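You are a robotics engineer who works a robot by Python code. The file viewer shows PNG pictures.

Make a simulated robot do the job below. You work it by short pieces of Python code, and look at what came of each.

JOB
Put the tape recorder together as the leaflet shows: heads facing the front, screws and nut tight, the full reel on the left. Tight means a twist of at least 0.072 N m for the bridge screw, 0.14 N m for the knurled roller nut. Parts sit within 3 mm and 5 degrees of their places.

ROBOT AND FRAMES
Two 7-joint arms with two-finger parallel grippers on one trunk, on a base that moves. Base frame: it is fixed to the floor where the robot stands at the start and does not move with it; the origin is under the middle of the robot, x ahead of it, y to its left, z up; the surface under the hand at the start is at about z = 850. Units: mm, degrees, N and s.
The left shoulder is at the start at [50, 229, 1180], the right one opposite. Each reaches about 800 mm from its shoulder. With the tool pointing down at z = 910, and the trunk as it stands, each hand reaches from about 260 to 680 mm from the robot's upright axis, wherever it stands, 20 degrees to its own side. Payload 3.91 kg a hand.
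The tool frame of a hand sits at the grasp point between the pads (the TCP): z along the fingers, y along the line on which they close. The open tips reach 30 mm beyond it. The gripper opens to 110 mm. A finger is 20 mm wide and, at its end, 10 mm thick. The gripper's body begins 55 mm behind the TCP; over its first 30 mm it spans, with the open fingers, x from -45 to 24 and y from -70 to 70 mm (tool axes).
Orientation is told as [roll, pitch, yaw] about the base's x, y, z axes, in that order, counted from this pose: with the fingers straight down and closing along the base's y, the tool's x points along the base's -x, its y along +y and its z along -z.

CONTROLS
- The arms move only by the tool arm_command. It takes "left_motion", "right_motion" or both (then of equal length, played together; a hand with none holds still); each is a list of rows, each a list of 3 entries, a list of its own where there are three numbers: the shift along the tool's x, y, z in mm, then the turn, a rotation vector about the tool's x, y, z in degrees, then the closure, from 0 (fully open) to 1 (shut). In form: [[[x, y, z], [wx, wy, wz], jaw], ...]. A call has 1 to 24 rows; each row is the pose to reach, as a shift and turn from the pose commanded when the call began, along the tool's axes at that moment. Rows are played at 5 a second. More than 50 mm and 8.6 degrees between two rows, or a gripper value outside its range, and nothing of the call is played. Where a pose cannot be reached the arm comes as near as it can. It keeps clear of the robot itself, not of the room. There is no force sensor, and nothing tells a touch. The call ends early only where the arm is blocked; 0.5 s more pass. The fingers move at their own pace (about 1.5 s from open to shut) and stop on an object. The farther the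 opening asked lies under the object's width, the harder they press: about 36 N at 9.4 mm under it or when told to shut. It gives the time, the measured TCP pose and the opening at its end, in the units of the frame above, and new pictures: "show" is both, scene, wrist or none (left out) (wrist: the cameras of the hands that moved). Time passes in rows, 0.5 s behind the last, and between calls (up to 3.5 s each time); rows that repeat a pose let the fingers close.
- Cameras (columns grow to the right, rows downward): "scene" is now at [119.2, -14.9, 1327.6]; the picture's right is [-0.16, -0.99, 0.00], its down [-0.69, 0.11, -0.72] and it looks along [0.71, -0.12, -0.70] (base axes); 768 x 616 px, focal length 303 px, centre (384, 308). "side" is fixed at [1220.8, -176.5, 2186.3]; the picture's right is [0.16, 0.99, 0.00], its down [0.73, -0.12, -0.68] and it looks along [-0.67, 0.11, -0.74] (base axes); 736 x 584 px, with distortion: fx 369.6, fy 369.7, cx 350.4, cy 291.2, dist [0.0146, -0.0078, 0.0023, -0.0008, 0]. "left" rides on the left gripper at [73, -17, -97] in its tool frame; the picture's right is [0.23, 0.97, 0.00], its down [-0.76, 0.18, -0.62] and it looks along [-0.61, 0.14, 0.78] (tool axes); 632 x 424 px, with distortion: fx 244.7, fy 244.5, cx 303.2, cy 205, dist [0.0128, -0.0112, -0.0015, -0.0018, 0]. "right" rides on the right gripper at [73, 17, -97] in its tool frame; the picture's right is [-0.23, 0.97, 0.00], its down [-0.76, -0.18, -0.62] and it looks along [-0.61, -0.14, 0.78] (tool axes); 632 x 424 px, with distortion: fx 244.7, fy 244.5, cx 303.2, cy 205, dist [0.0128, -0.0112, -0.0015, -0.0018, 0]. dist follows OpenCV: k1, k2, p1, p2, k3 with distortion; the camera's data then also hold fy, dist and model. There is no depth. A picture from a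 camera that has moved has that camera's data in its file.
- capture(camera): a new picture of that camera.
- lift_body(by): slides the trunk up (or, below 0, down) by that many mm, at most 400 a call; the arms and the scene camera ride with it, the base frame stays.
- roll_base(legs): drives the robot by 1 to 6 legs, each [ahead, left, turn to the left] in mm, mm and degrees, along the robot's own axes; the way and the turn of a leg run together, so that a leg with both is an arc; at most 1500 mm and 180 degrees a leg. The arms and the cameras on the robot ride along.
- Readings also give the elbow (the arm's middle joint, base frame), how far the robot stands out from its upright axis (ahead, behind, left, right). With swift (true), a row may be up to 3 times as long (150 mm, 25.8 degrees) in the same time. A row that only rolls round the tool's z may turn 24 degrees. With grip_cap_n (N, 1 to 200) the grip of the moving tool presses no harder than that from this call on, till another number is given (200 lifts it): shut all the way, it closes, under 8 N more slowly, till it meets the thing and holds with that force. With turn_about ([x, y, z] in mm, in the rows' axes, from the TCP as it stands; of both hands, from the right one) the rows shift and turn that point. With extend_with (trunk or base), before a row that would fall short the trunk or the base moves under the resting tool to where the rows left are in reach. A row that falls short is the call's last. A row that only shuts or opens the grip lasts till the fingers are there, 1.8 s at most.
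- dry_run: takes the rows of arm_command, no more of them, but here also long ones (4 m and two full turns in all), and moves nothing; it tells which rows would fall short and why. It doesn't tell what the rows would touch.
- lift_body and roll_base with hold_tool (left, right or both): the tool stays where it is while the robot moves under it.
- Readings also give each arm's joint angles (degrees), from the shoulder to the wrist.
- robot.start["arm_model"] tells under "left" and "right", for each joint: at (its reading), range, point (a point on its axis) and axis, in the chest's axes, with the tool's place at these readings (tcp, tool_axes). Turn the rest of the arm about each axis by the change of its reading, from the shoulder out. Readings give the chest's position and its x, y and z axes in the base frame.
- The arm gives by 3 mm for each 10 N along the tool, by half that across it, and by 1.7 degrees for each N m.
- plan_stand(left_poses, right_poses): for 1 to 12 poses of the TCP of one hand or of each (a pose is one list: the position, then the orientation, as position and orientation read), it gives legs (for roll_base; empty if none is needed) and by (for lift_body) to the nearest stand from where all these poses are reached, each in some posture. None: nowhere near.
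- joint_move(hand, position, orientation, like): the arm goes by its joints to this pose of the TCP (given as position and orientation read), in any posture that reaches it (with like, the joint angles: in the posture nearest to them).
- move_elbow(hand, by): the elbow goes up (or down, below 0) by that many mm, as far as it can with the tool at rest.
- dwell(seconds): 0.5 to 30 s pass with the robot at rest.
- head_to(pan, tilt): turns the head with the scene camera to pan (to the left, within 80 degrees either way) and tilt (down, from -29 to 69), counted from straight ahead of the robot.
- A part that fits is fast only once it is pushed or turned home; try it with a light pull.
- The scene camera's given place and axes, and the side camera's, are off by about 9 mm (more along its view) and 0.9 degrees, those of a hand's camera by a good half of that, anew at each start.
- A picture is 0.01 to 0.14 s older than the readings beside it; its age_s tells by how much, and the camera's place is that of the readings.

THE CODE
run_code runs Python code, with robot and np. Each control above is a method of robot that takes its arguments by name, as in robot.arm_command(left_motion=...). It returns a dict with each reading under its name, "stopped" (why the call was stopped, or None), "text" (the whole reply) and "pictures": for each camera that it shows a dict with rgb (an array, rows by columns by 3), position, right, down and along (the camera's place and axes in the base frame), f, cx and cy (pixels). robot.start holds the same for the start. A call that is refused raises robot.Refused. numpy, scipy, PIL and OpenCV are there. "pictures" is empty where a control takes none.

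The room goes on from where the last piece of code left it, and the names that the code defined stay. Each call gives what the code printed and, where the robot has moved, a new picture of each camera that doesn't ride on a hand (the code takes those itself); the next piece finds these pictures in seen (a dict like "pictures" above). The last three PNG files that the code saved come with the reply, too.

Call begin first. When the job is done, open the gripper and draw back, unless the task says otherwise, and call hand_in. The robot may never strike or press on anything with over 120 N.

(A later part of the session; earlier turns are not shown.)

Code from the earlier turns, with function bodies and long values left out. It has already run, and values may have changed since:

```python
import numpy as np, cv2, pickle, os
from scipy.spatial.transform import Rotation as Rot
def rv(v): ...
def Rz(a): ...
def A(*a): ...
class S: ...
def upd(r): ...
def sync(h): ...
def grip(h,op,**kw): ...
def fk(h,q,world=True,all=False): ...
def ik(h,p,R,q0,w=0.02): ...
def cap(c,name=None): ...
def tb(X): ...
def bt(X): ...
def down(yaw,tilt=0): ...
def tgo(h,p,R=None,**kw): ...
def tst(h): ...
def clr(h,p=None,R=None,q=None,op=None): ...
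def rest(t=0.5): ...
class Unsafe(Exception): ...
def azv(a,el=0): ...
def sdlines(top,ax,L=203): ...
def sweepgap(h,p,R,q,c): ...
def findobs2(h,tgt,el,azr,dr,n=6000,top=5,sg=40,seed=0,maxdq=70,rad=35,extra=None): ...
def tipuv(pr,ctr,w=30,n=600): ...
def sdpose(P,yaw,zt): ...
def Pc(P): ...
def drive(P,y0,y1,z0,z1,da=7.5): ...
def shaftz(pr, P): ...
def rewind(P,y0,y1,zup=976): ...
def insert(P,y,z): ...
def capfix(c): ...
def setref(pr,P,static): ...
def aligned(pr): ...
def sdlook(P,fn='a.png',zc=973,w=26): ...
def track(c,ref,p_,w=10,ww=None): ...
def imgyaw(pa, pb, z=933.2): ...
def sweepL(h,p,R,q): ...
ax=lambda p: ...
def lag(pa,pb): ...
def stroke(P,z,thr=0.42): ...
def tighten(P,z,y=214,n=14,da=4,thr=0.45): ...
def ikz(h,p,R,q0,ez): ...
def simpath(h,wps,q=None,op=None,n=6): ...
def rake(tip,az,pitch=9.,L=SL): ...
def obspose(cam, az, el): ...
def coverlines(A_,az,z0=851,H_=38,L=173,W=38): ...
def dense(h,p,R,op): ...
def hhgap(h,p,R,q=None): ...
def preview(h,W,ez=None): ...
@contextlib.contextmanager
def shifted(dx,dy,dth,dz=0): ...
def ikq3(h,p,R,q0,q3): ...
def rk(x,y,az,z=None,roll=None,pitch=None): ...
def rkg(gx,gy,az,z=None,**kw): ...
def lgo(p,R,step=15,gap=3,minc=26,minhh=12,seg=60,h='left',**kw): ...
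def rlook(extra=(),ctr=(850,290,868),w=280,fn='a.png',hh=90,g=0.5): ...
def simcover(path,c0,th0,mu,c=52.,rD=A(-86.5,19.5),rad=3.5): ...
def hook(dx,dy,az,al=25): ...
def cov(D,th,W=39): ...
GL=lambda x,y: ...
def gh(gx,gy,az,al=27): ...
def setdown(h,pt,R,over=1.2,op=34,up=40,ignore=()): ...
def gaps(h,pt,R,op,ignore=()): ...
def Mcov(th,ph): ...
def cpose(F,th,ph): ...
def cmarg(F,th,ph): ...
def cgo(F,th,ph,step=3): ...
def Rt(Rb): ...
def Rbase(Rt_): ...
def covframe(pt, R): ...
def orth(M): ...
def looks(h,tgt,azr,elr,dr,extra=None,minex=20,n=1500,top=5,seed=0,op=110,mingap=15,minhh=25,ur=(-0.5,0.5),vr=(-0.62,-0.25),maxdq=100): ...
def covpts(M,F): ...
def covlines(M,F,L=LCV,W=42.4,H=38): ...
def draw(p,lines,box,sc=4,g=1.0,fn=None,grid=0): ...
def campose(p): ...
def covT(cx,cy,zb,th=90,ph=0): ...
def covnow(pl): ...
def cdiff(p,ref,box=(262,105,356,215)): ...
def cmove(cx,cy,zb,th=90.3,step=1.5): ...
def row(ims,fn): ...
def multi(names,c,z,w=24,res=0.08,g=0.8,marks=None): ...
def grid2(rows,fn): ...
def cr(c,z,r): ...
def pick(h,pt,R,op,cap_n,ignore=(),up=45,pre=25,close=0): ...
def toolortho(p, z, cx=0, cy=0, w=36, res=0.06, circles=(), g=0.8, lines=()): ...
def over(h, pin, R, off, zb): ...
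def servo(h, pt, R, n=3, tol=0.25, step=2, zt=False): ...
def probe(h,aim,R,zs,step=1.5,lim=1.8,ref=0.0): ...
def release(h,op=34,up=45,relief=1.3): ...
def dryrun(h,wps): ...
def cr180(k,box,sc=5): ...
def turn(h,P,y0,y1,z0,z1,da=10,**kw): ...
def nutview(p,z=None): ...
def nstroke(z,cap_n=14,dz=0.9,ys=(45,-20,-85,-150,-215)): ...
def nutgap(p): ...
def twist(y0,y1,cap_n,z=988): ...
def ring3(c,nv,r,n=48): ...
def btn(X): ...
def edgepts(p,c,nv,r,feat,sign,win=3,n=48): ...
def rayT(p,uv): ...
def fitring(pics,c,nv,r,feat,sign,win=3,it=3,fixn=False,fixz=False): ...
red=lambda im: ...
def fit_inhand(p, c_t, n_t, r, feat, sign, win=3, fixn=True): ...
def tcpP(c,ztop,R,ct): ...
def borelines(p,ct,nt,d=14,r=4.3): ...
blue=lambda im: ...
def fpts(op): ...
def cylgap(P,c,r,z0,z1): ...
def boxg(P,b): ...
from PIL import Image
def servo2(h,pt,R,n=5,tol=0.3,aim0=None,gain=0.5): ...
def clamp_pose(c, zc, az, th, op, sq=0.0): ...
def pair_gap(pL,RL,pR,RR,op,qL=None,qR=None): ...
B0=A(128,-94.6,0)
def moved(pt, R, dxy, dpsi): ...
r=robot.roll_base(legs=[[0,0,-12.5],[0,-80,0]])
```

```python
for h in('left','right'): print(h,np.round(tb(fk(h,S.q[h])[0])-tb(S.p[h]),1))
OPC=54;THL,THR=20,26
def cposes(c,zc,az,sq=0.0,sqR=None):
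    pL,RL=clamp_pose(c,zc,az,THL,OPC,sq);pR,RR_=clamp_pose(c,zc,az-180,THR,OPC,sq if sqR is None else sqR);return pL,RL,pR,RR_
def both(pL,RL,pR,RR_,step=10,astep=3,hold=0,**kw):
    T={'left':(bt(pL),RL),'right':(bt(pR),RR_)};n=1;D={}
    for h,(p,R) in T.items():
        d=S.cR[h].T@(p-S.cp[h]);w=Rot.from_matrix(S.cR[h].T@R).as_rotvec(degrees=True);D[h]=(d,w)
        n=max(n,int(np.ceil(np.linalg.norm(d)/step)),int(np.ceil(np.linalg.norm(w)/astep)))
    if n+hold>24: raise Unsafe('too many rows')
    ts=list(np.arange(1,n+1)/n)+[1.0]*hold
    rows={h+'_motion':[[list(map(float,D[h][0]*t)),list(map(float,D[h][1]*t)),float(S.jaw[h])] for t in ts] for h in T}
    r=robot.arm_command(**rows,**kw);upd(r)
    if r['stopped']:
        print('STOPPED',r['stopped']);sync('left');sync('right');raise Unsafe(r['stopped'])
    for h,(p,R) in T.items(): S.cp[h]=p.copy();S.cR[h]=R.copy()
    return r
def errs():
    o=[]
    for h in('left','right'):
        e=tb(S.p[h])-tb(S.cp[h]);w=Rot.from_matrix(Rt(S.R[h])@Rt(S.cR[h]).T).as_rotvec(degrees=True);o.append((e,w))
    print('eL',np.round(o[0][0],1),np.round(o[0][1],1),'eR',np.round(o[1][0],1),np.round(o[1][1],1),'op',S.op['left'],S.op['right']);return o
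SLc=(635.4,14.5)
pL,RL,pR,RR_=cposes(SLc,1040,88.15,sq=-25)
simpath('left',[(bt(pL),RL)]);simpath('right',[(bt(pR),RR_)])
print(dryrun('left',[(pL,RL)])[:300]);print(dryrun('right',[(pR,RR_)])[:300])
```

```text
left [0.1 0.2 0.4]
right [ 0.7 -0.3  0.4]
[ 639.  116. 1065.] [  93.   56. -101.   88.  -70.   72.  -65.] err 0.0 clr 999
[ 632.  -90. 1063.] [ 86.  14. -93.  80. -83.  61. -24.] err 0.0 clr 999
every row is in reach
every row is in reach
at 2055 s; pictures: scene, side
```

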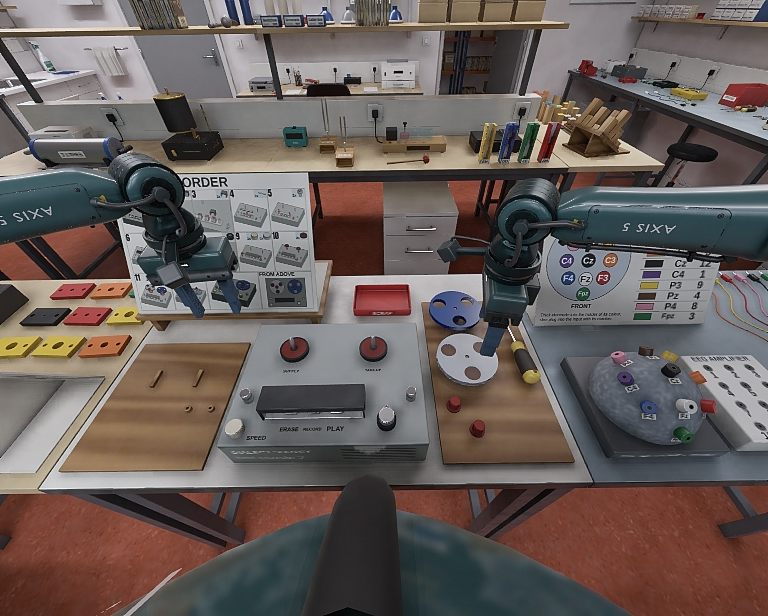

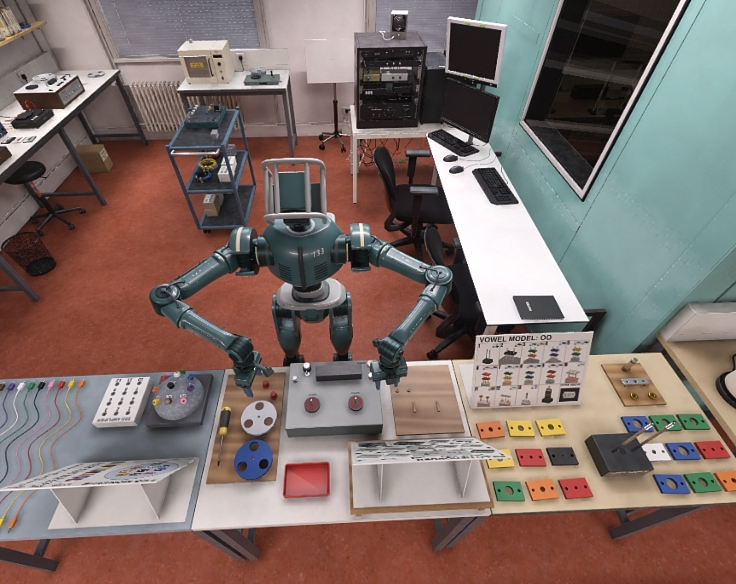

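```python
AZS,AZD=90.5,86.8
pL,RL,pR,RR_=cposes(SLc,1040,AZD,sq=-25)
grip('left',OPC,grip_cap_n=200,quiet=True);grip('right',OPC,grip_cap_n=200,quiet=True)
lgo(bt(pL),RL,step=20,h='left');lgo(bt(pR),RR_,step=20,h='right');rest();errs()
both(*cposes(SLc,1040,AZD,sq=0),step=6);rest();errs()
a,b=cap('left'),cap('right')
def two(a,b,fn='a.png',s=1.25):
    im=Image.fromarray(np.hstack([a['rgb'],b['rgb']]));im.resize((int(im.width*s),int(im.height*s)),Image.LANCZOS).save(fn)
two(a,b)
```

```text
eL [-1.   1.3  0.5] [-0.  -0.1 -0. ] eR [0.8 0.3 4. ] [-0.2  0.2  0.2] op 53.9 54.2
eL [-0.7  1.3 -0.8] [-0.  -0.1 -0. ] eR [-0.1  1.   2.8] [-0.2  0.4  0.2] op 53.9 54.2
at 2071 s; pictures: scene, side, a.png
```

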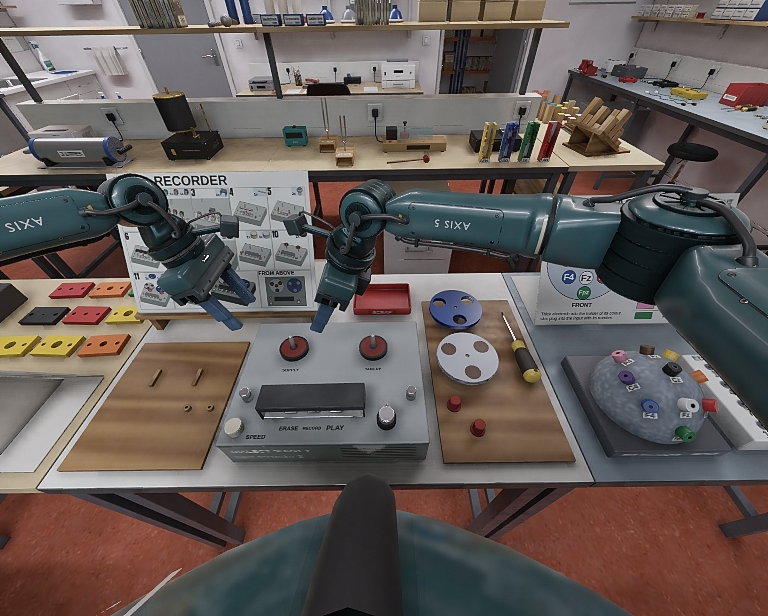

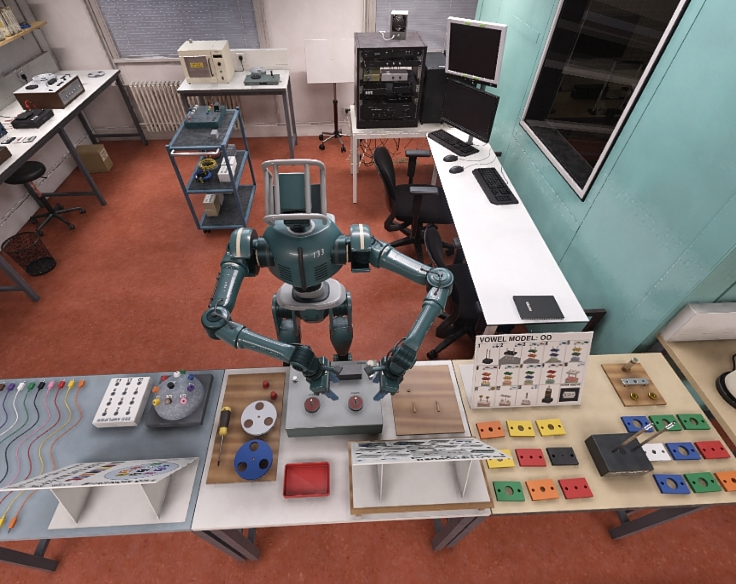

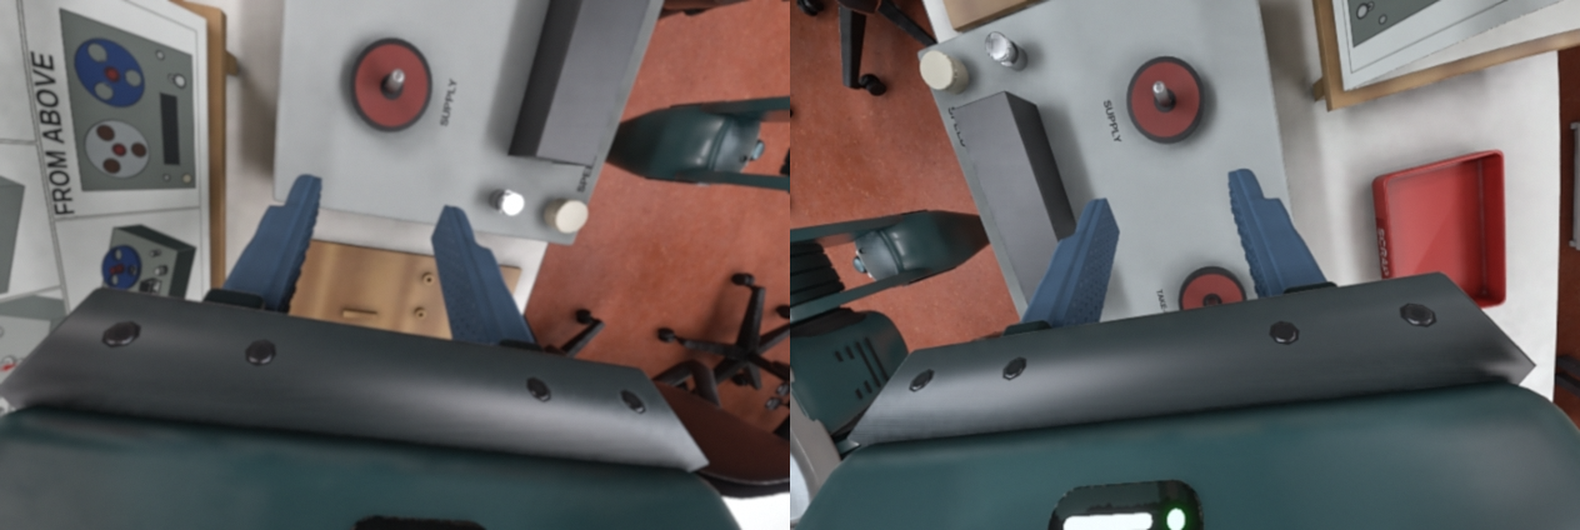

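```python
EE=[]
for z in (1030,1020,1010,1000,992):
    both(*cposes(SLc,z,AZD),step=6);rest();EE.append(errs());print([l for l in S.last['text'].split('\n') if l.startswith(('chest pos'))])
mL=np.mean([e[0][0] for e in EE],0);mR=np.mean([e[1][0] for e in EE],0);print(mL,mR)
wL=np.mean([e[0][1] for e in EE],0);wR=np.mean([e[1][1] for e in EE],0);print(wL,wR)
```

```text
eL [-1.3  1.7  0.1] [-0.  -0.1 -0. ] eR [0.1 1.1 2.3] [-0.2  0.3  0.2] op 53.9 54.2
['chest position: [117.9, -173.1, 1282.4]']
eL [-1.1  0.5  0.9] [-0.  -0.1 -0. ] eR [-0.2  0.4  2.9] [-0.3  0.2  0.2] op 53.9 54.2
['chest position: [117.8, -173.1, 1282.4]']
eL [-0.6  1.   1.5] [-0.  -0.1 -0. ] eR [0.3 1.3 2.2] [-0.2  0.3  0.3] op 53.9 54.2
['chest position: [117.9, -173.1, 1282.4]']
eL [-1.2  1.1  0.8] [-0.  -0.1 -0. ] eR [0.1 0.1 2.1] [-0.3  0.3  0.3] op 53.9 54.2
['chest position: [117.9, -173.1, 1282.4]']
eL [0.3 0.2 0.3] [-0.  -0.1 -0. ] eR [ 2.  -0.7  3. ] [-0.3  0.2  0.2] op 53.9 54.2
['chest position: [117.9, -173.1, 1282.4]']
[-0.79  0.91  0.75] [0.44 0.43 2.52]
[-0.01 -0.09 -0.02] [-0.25  0.25  0.24]
at 2077 s; pictures: scene, side
```

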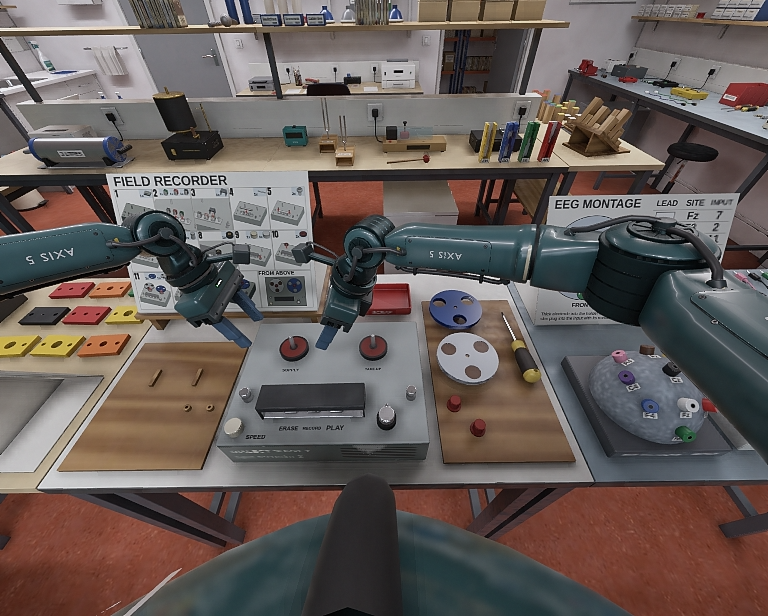

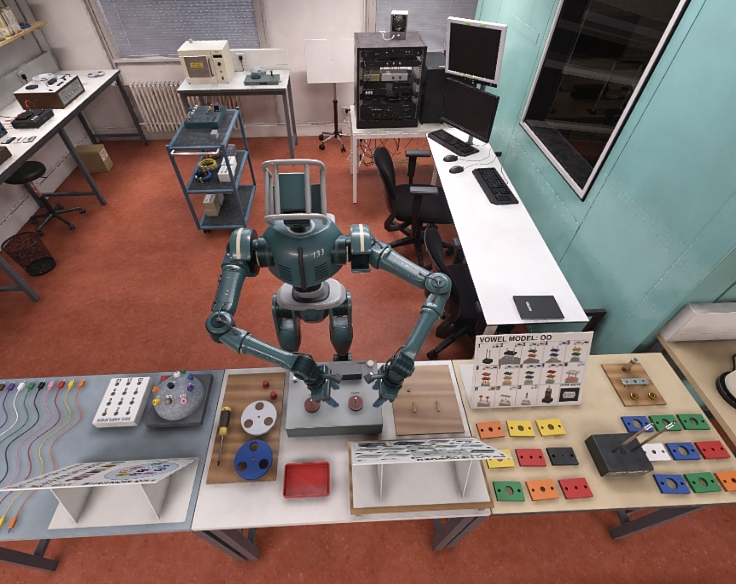

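```python
def rebias(h,m,w=None):
    S.cp[h]=S.cp[h]+bt(A(*m))
    if w is not None: S.cR[h]=Rbase(rv(A(*w))@Rt(S.cR[h]))
rebias('left',mL,wL);rebias('right',mR,wR)
REH=[]
for z in (985,978,974,972,970,974):
    both(*cposes(SLc,z,AZD),step=5);rest();errs();REH.append((cap('left'),cap('right')))
two(*REH[3])
row(multi([REH[3][0],REH[3][1],REH[0][0],REH[0][1]],SLc,979,w=24,res=0.06),'b.png')
```

```text
eL [ 0.4 -0.5 -0.6] [-0.  -0.1 -0. ] eR [-0.5 -1.6 -0.3] [ 0.3 -0.3 -0.3] op 53.9 54.2
eL [-0.9 -1.8 -0.2] [-0.  -0.1 -0. ] eR [ 0.9 -0.8  0.9] [ 0.3 -0.3 -0.3] op 53.9 54.2
eL [ 0.2  0.  -0.6] [ 0.1 -0.1 -0. ] eR [-0.1 -1.7  0.6] [ 0.3 -0.2 -0.3] op 53.9 54.2
eL [-0.7 -0.2  0.5] [ 0.1 -0.1 -0. ] eR [-0.1 -1.1 -0.6] [ 0.3 -0.2 -0.3] op 53.9 54.2
eL [-1.2 -1.2  0.3] [ 0.1 -0.1 -0. ] eR [-1.2 -0.2 -0.1] [ 0.3 -0.2 -0.3] op 53.9 54.2
eL [-0.1 -0.6  0.7] [ 0.1 -0.1 -0. ] eR [-1.7 -0.7  1.6] [ 0.3 -0.2 -0.3] op 53.9 54.2
at 2084 s; pictures: scene, side, a.png, b.png
```

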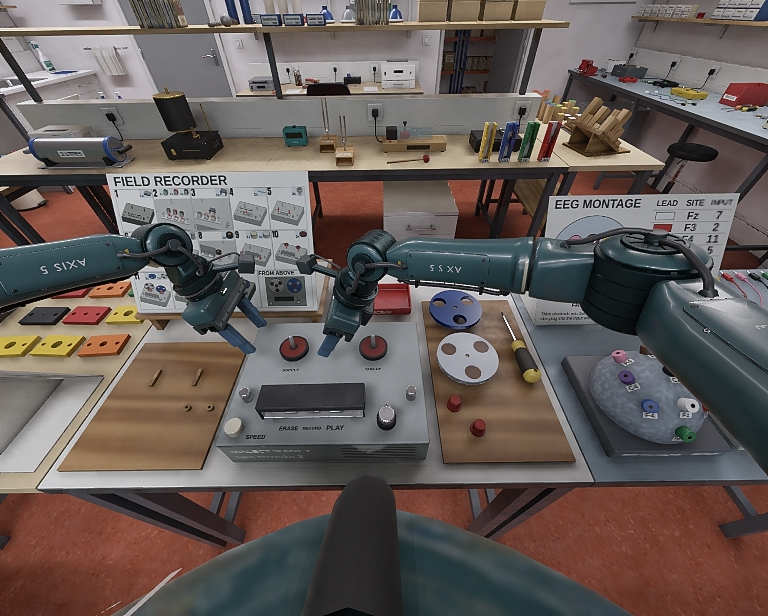

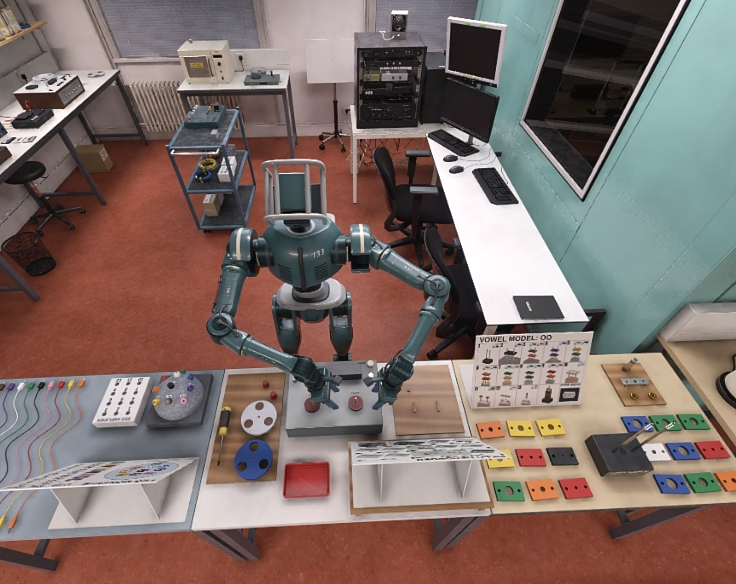

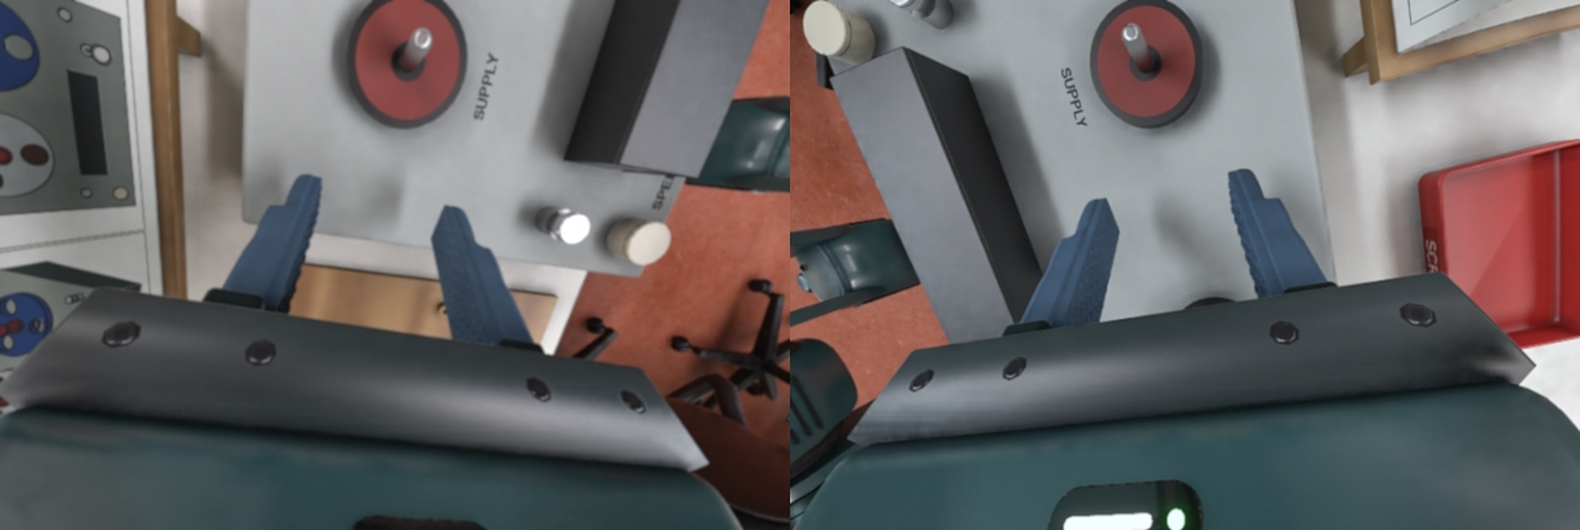

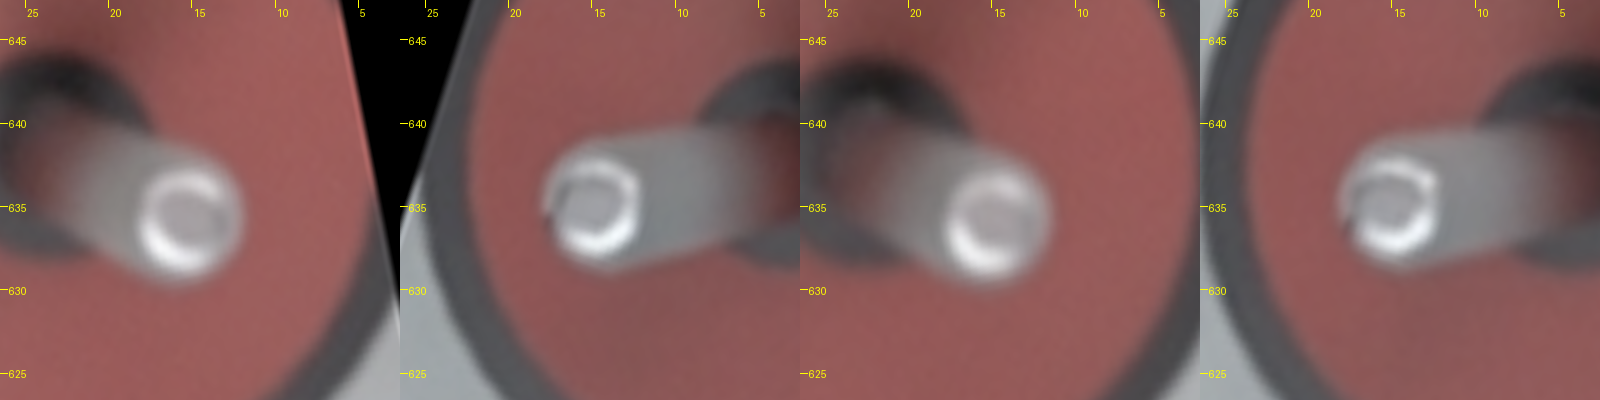

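```python
SPL={'left':A(634.45,15.0),'right':A(635.2,14.85)}
both(*cposes(SLc,1015,AZD,sq=-3),step=12)
CWc=(647.3,-338.9)
both(*cposes(CWc,1015,AZS,sq=-6),step=22);rest();errs();tst('left');tst('right')
for z in (960,925):
    pl,rl,pr,rr=cposes(CWc,z,AZS,sq=-6);print(gaps('left',pl,rl,OPC),gaps('right',pr,rr,OPC),clr('right',bt(pr),rr,S.q['right']))
    both(pl,rl,pr,rr,step=10);rest();errs()
a,b=cap('left'),cap('right');two(a,b)
row(multi([a,b],CWc,893.6,w=30,res=0.05),'b.png')
```

```text
eL [-0.   0.1  0.5] [-0.   0.1  0.2] eR [-3.1 -0.5 -1.6] [ 0.4 -0.2 -0.4] op 53.9 54.2
left table p [ 646.57 -255.81 1040.3 ] aim [ 646.58 -255.94 1039.77] yaw 90.7 rp [ 0.1 20. ] op 53.9 q [  89    2 -102   66  -76   61  -29] elb [ 498.   63. 1275.]
right table p [ 644.99 -424.82 1036.  ] aim [ 648.05 -424.34 1037.58] yaw -89.8 rp [ 0.2 26.4] op 54.2 q [ 79  56 -88  84 -71  70 -68] elb [ 376. -634. 1248.]
{} {} {}
eL [ 1.1 -1.3  0.7] [ 0.1  0.2 -0. ] eR [-2.   0.3 -0.9] [ 0.4 -0.2 -0.4] op 53.9 54.2
{'deck': 19.7} {} {}
eL [-0.  -0.4  1. ] [ 0.1  0.2 -0. ] eR [-1.9  0.6 -3.3] [ 0.4 -0.2 -0.4] op 53.9 54.2
at 2093 s; pictures: scene, side, a.png, b.png
```

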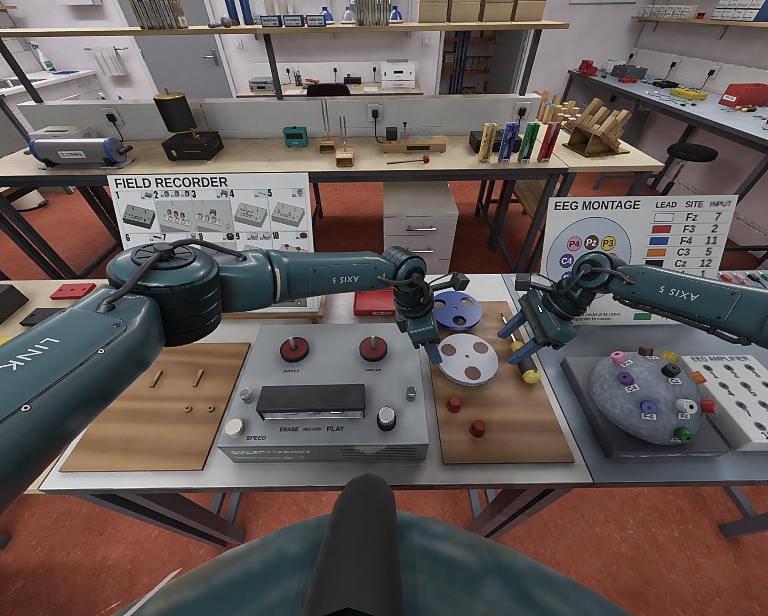

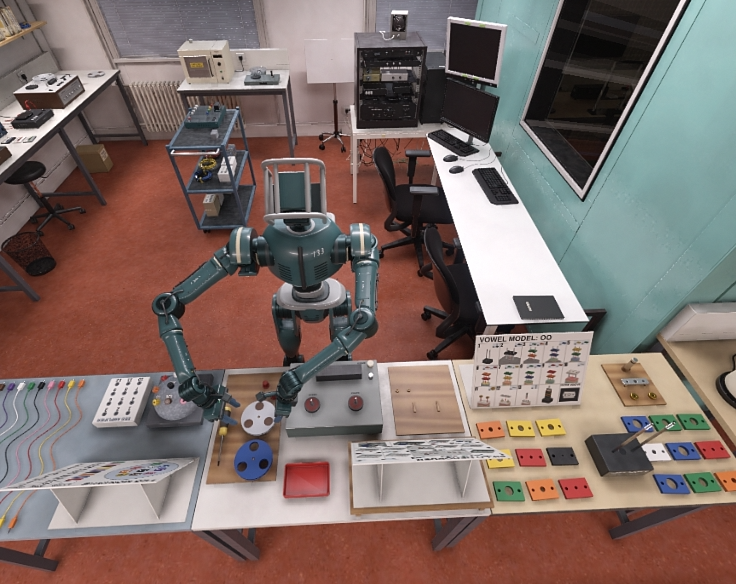

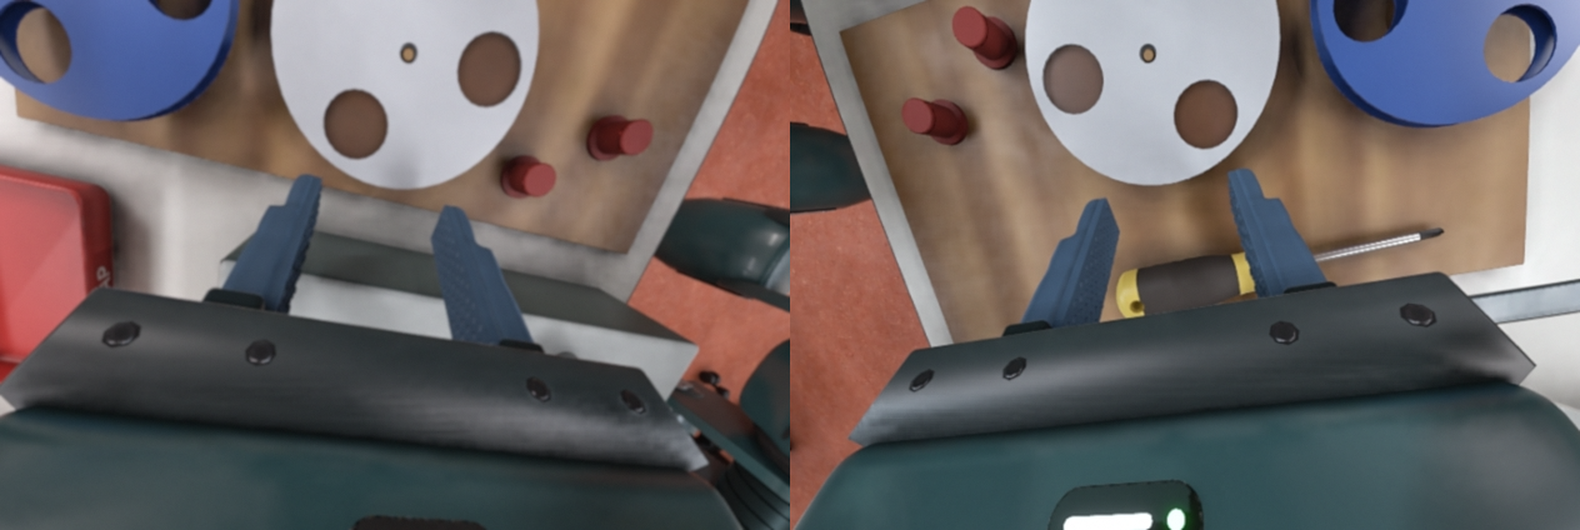

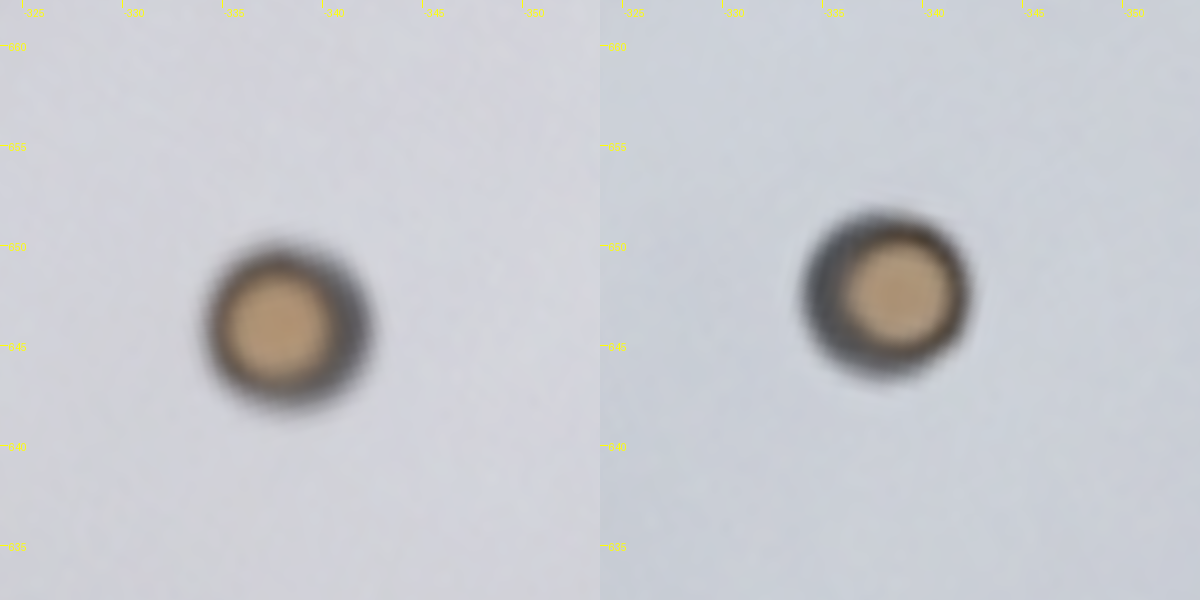

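```python
rebias('right',(-2.3,0.1,-1.9),(0.3,-0.22,-0.33));rebias('left',(0.3,-0.5,0.7))
CWc=(646.7,-338.3)
for z in (912,902,894,887):
    pl,rl,pr,rr=cposes(CWc,z,AZS,sq=-6)
    both(pl,rl,pr,rr,step=5);rest();errs()
print(gaps('left',pl,rl,OPC),gaps('right',pr,rr,OPC))
a,b=cap('left'),cap('right');two(a,b)
row(multi([a,b],CWc,893.6,w=160,res=0.2),'b.png')
```

```text
eL [-0.4  0.7 -0.5] [0.1 0.2 0.1] eR [ 0.3 -0.  -0.6] [-0.2 -0.2  0.1] op 53.9 54.2
eL [-0.7  0.1 -1.4] [0.1 0.2 0.1] eR [ 0.6 -0.9 -0.9] [-0.2 -0.2  0.1] op 53.9 54.2
eL [-0.6 -0.3 -1.4] [0.1 0.1 0.1] eR [ 0.6 -0.8  1.3] [-0.2 -0.2  0.1] op 53.9 54.2
eL [0.3 1.3 0.3] [-0.1  0.1  0.2] eR [1.2 0.4 0.7] [-0.2 -0.2  0.1] op 53.9 54.2
{'boardR': 22.8, 'deck': 6.2, 'wreel': 0.0, 'platR': 24.2} {'boardR': 20.2, 'wreel': 0.0, 'sdriver': 12.0}
at 2099 s; pictures: scene, side, a.png, b.png
```

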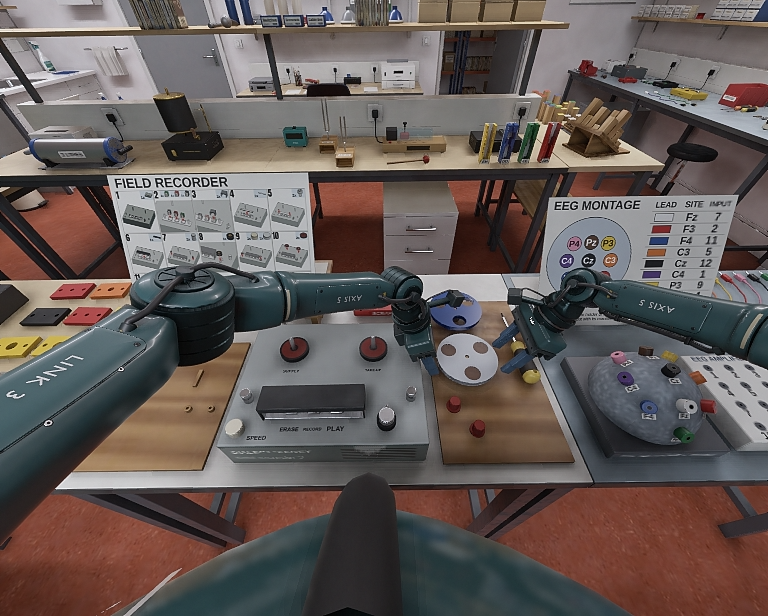

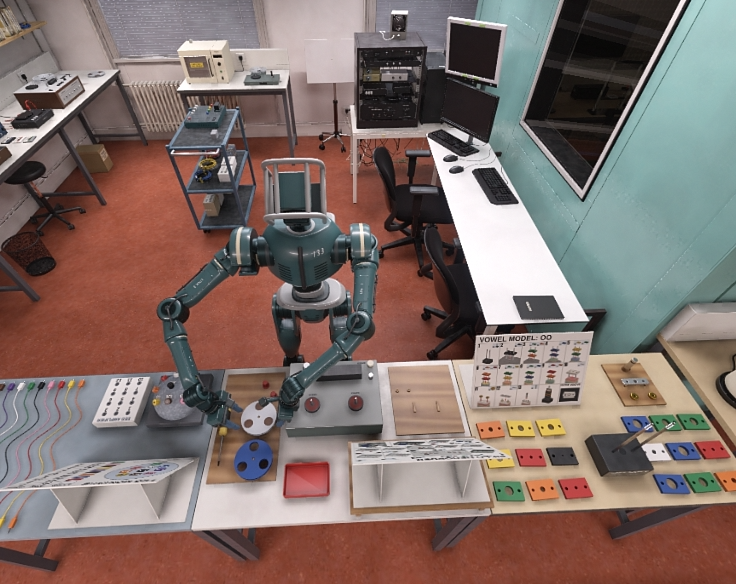

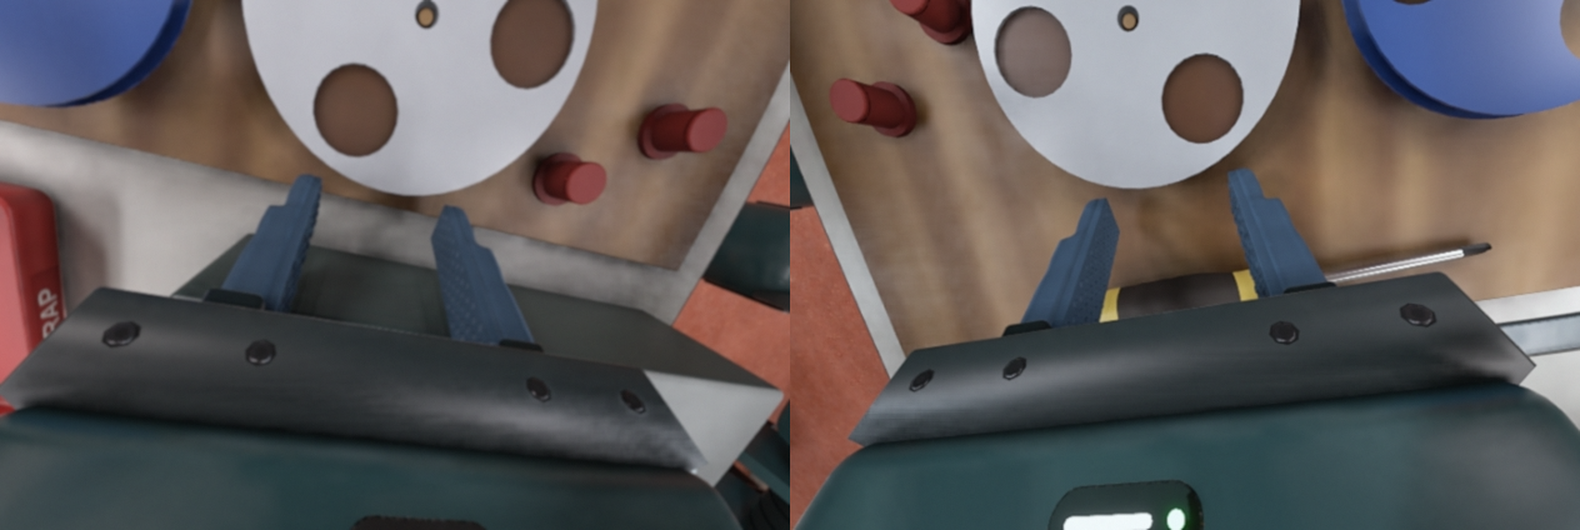

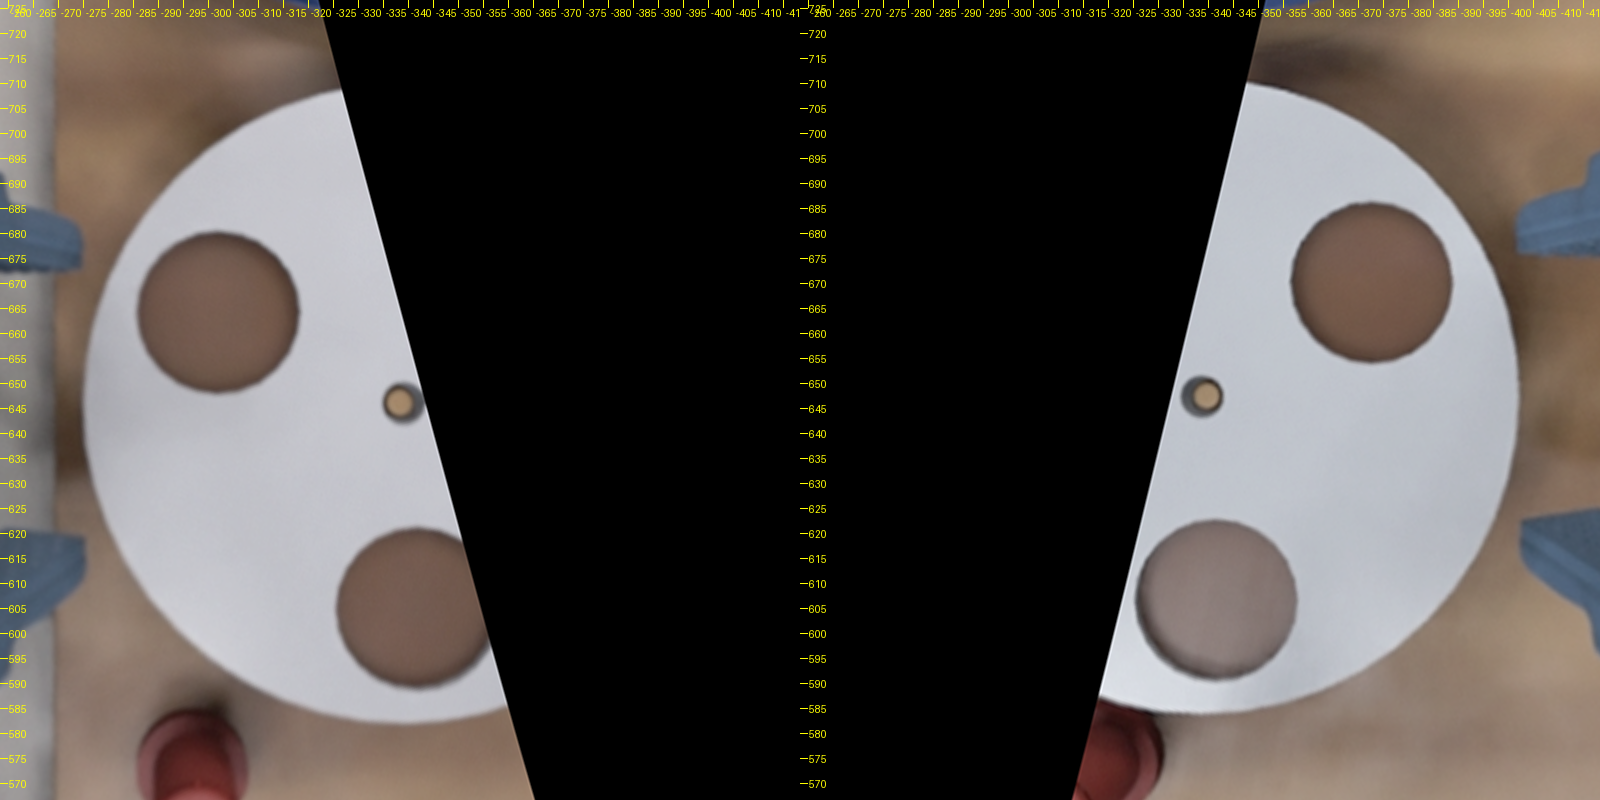

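```python
dL,dR=A(-0.2,0,0),A(-0.6,0,0)
def cgo(c,zc,az,sq,step=2,say=True,hold=0):
    pl,rl,pr,rr=cposes(c,zc,az,sq=sq);both(pl+dL,rl,pr+dR,rr,step=step,hold=hold);rest()
    if say: print('z',zc,'sq',sq,end=' ');return errs()
for sq in(-3,-1,0,1,2,3):
    cgo(CWc,886.5,AZS,sq)
a,b=cap('left'),cap('right');two(a,b)
row(multi([a,b],CWc,893.6,w=160,res=0.2),'b.png')
```

```text
z 886.5 sq -3 eL [ 0.3  0.6 -1. ] [0.1 0.2 0.2] eR [ 1.6 -0.1 -0.1] [-0.2 -0.2  0.1] op 53.9 54.2
z 886.5 sq -1 eL [ 0.3 -0.5 -1. ] [0.1 0.2 0.2] eR [ 0.6 -1.5  2.1] [-0.2 -0.2  0.1] op 53.9 54.2
z 886.5 sq 0 eL [ 1.7 -0.1 -0.6] [0.1 0.2 0.2] eR [ 0.7 -1.1  1.9] [-0.2 -0.2  0.1] op 53.9 54.2
z 886.5 sq 1 eL [ 0.9  0.5 -1.7] [0.1 0.2 0.1] eR [-0.  -0.3  1.8] [-0.2 -0.2  0.1] op 53.9 54.2
z 886.5 sq 2 eL [ 1.   1.2 -1.8] [0.2 0.2 0.2] eR [-0.1 -1.1  1.8] [-0.3 -0.2  0.2] op 54.0 53.9
z 886.5 sq 3 eL [ 0.6  0.4 -0.3] [0.4 0.2 0.3] eR [ 0.  -2.1  1.9] [-0.4 -0.2  0.2] op 54.2 53.9
at 2105 s; pictures: scene, side, a.png, b.png
```

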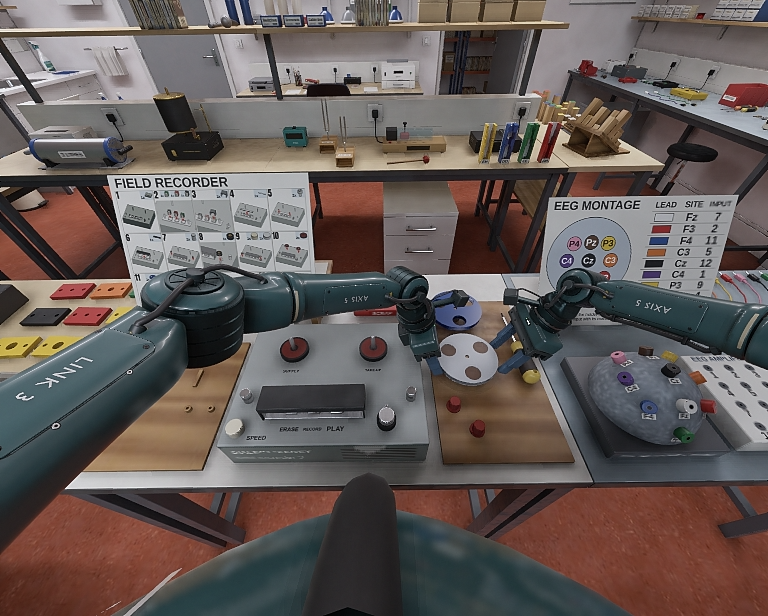

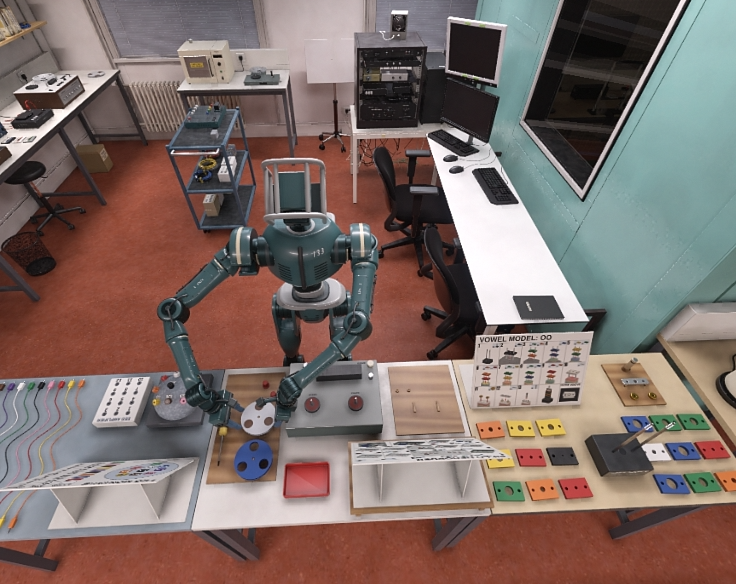

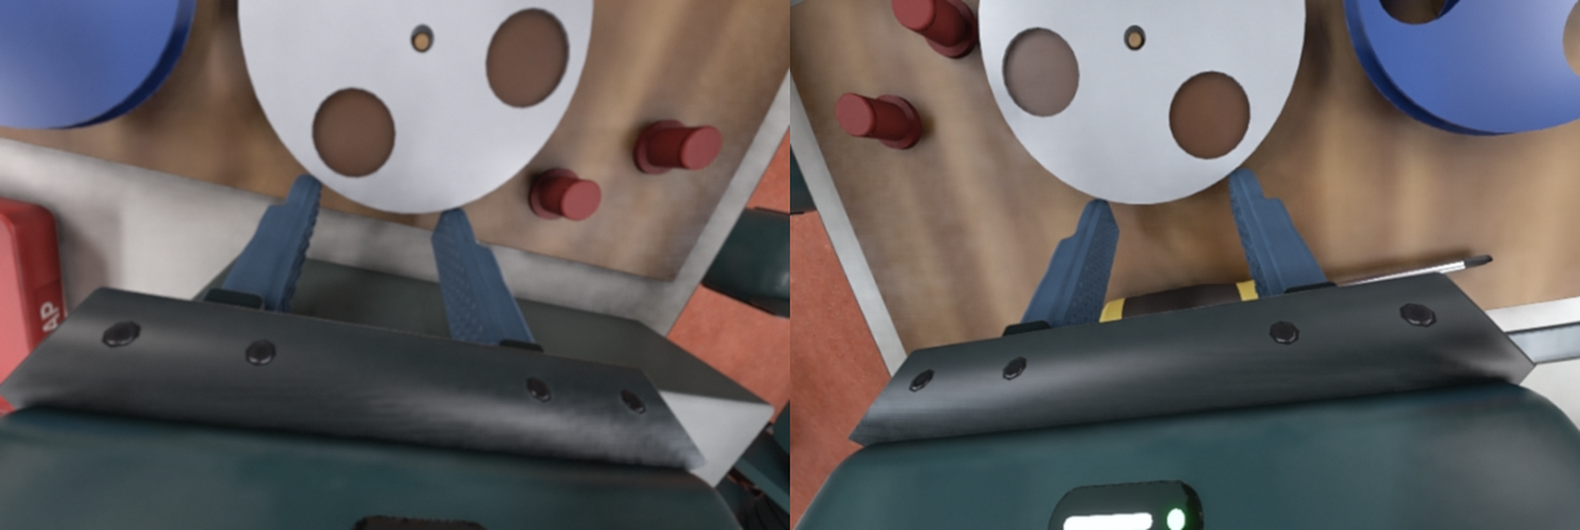

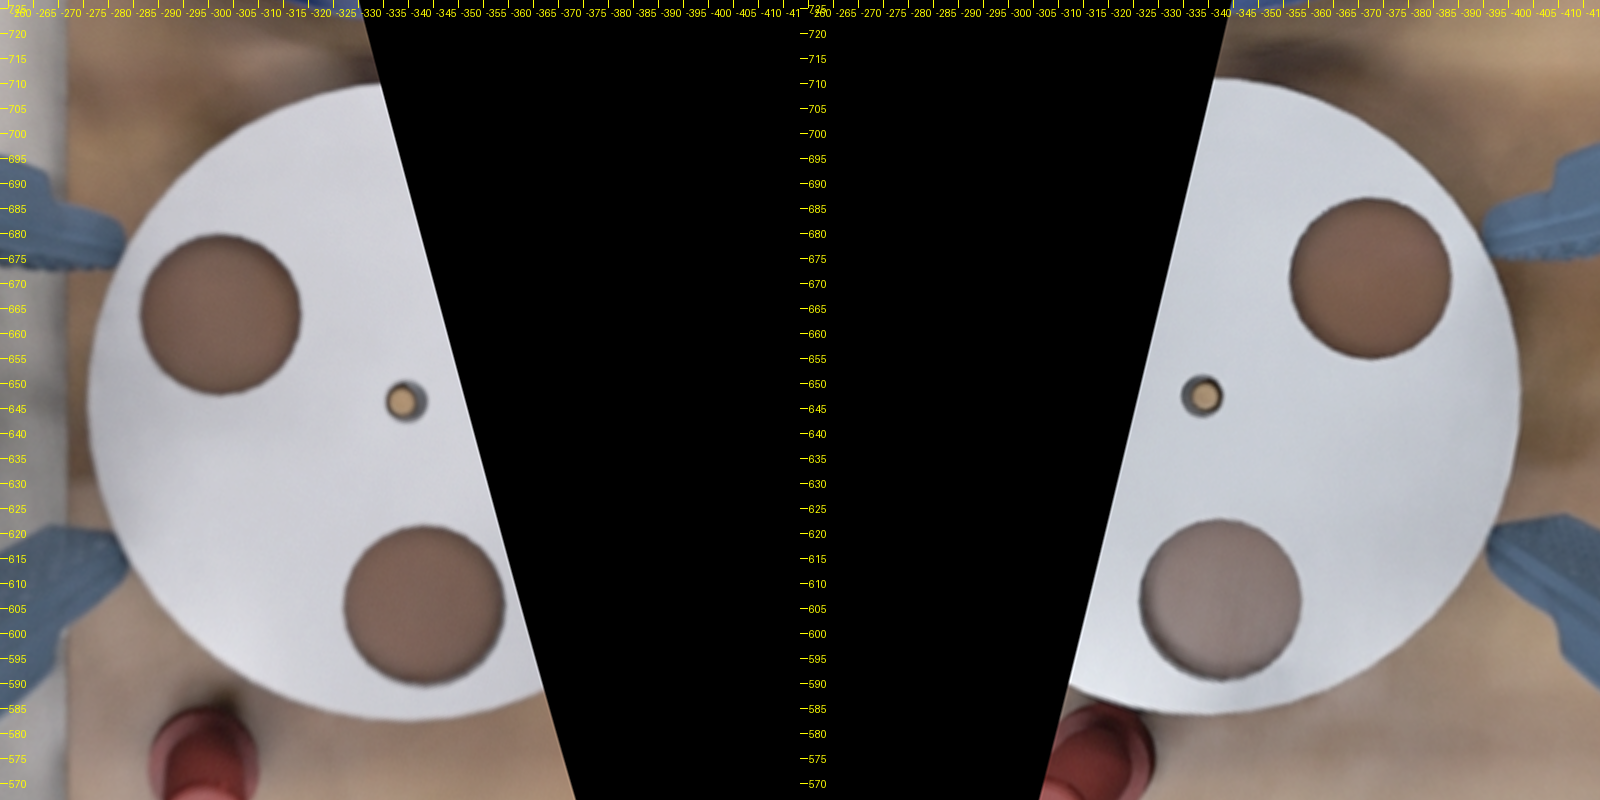

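```python
cgo(CWc,886.5,AZS,-0.5)
dL,dR=A(-0.6,0,-0.5),A(-0.8,0.3,-3.3)
cgo(CWc,886.5,AZS,-0.5)
for sq in(1.5,3,4.5): cgo(CWc,886.5,AZS,sq)
w0=(cap('left'),cap('right'))
cgo(CWc,891.5,AZS,4.5,step=1.5)
w1=(cap('left'),cap('right'));two(*w1)
row(multi([w0[0],w0[1]],CWc,893.6,w=24,res=0.06)+multi([w1[0],w1[1]],CWc,898.6,w=24,res=0.06),'b.png')
```

```text
z 886.5 sq -0.5 eL [ 0.  -0.5 -0.2] [-0.   0.2  0.2] eR [-0.5 -0.6 -0.4] [-0.1 -0.2  0.3] op 54.2 54.1
z 886.5 sq -0.5 eL [ 0.4 -0.5  0.2] [0.1 0.2 0.1] eR [ 1.1 -0.2  0.1] [-0.1 -0.2  0.3] op 54.2 54.1
z 886.5 sq 1.5 eL [0.7 0.6 0.8] [0.2 0.2 0.1] eR [ 1.2 -0.3  0. ] [-0.3 -0.2  0.2] op 54.2 54.3
z 886.5 sq 3 eL [1.  1.9 0.8] [0.5 0.2 0.1] eR [ 1.3 -1.8  0.1] [-0.4 -0.2  0.2] op 54.2 54.3
z 886.5 sq 4.5 eL [0.8 2.5 0.2] [0.5 0.4 0.1] eR [ 0.8 -3.2  0.3] [-0.6 -0.4 -0.1] op 54.4 54.4
z 891.5 sq 4.5 eL [ 0.9  3.  -1.5] [0.6 0.2 0.2] eR [ 0.8 -2.6 -0.8] [-0.6 -0.3  0. ] op 54.3 54.4
at 2112 s; pictures: scene, side, a.png, b.png
```

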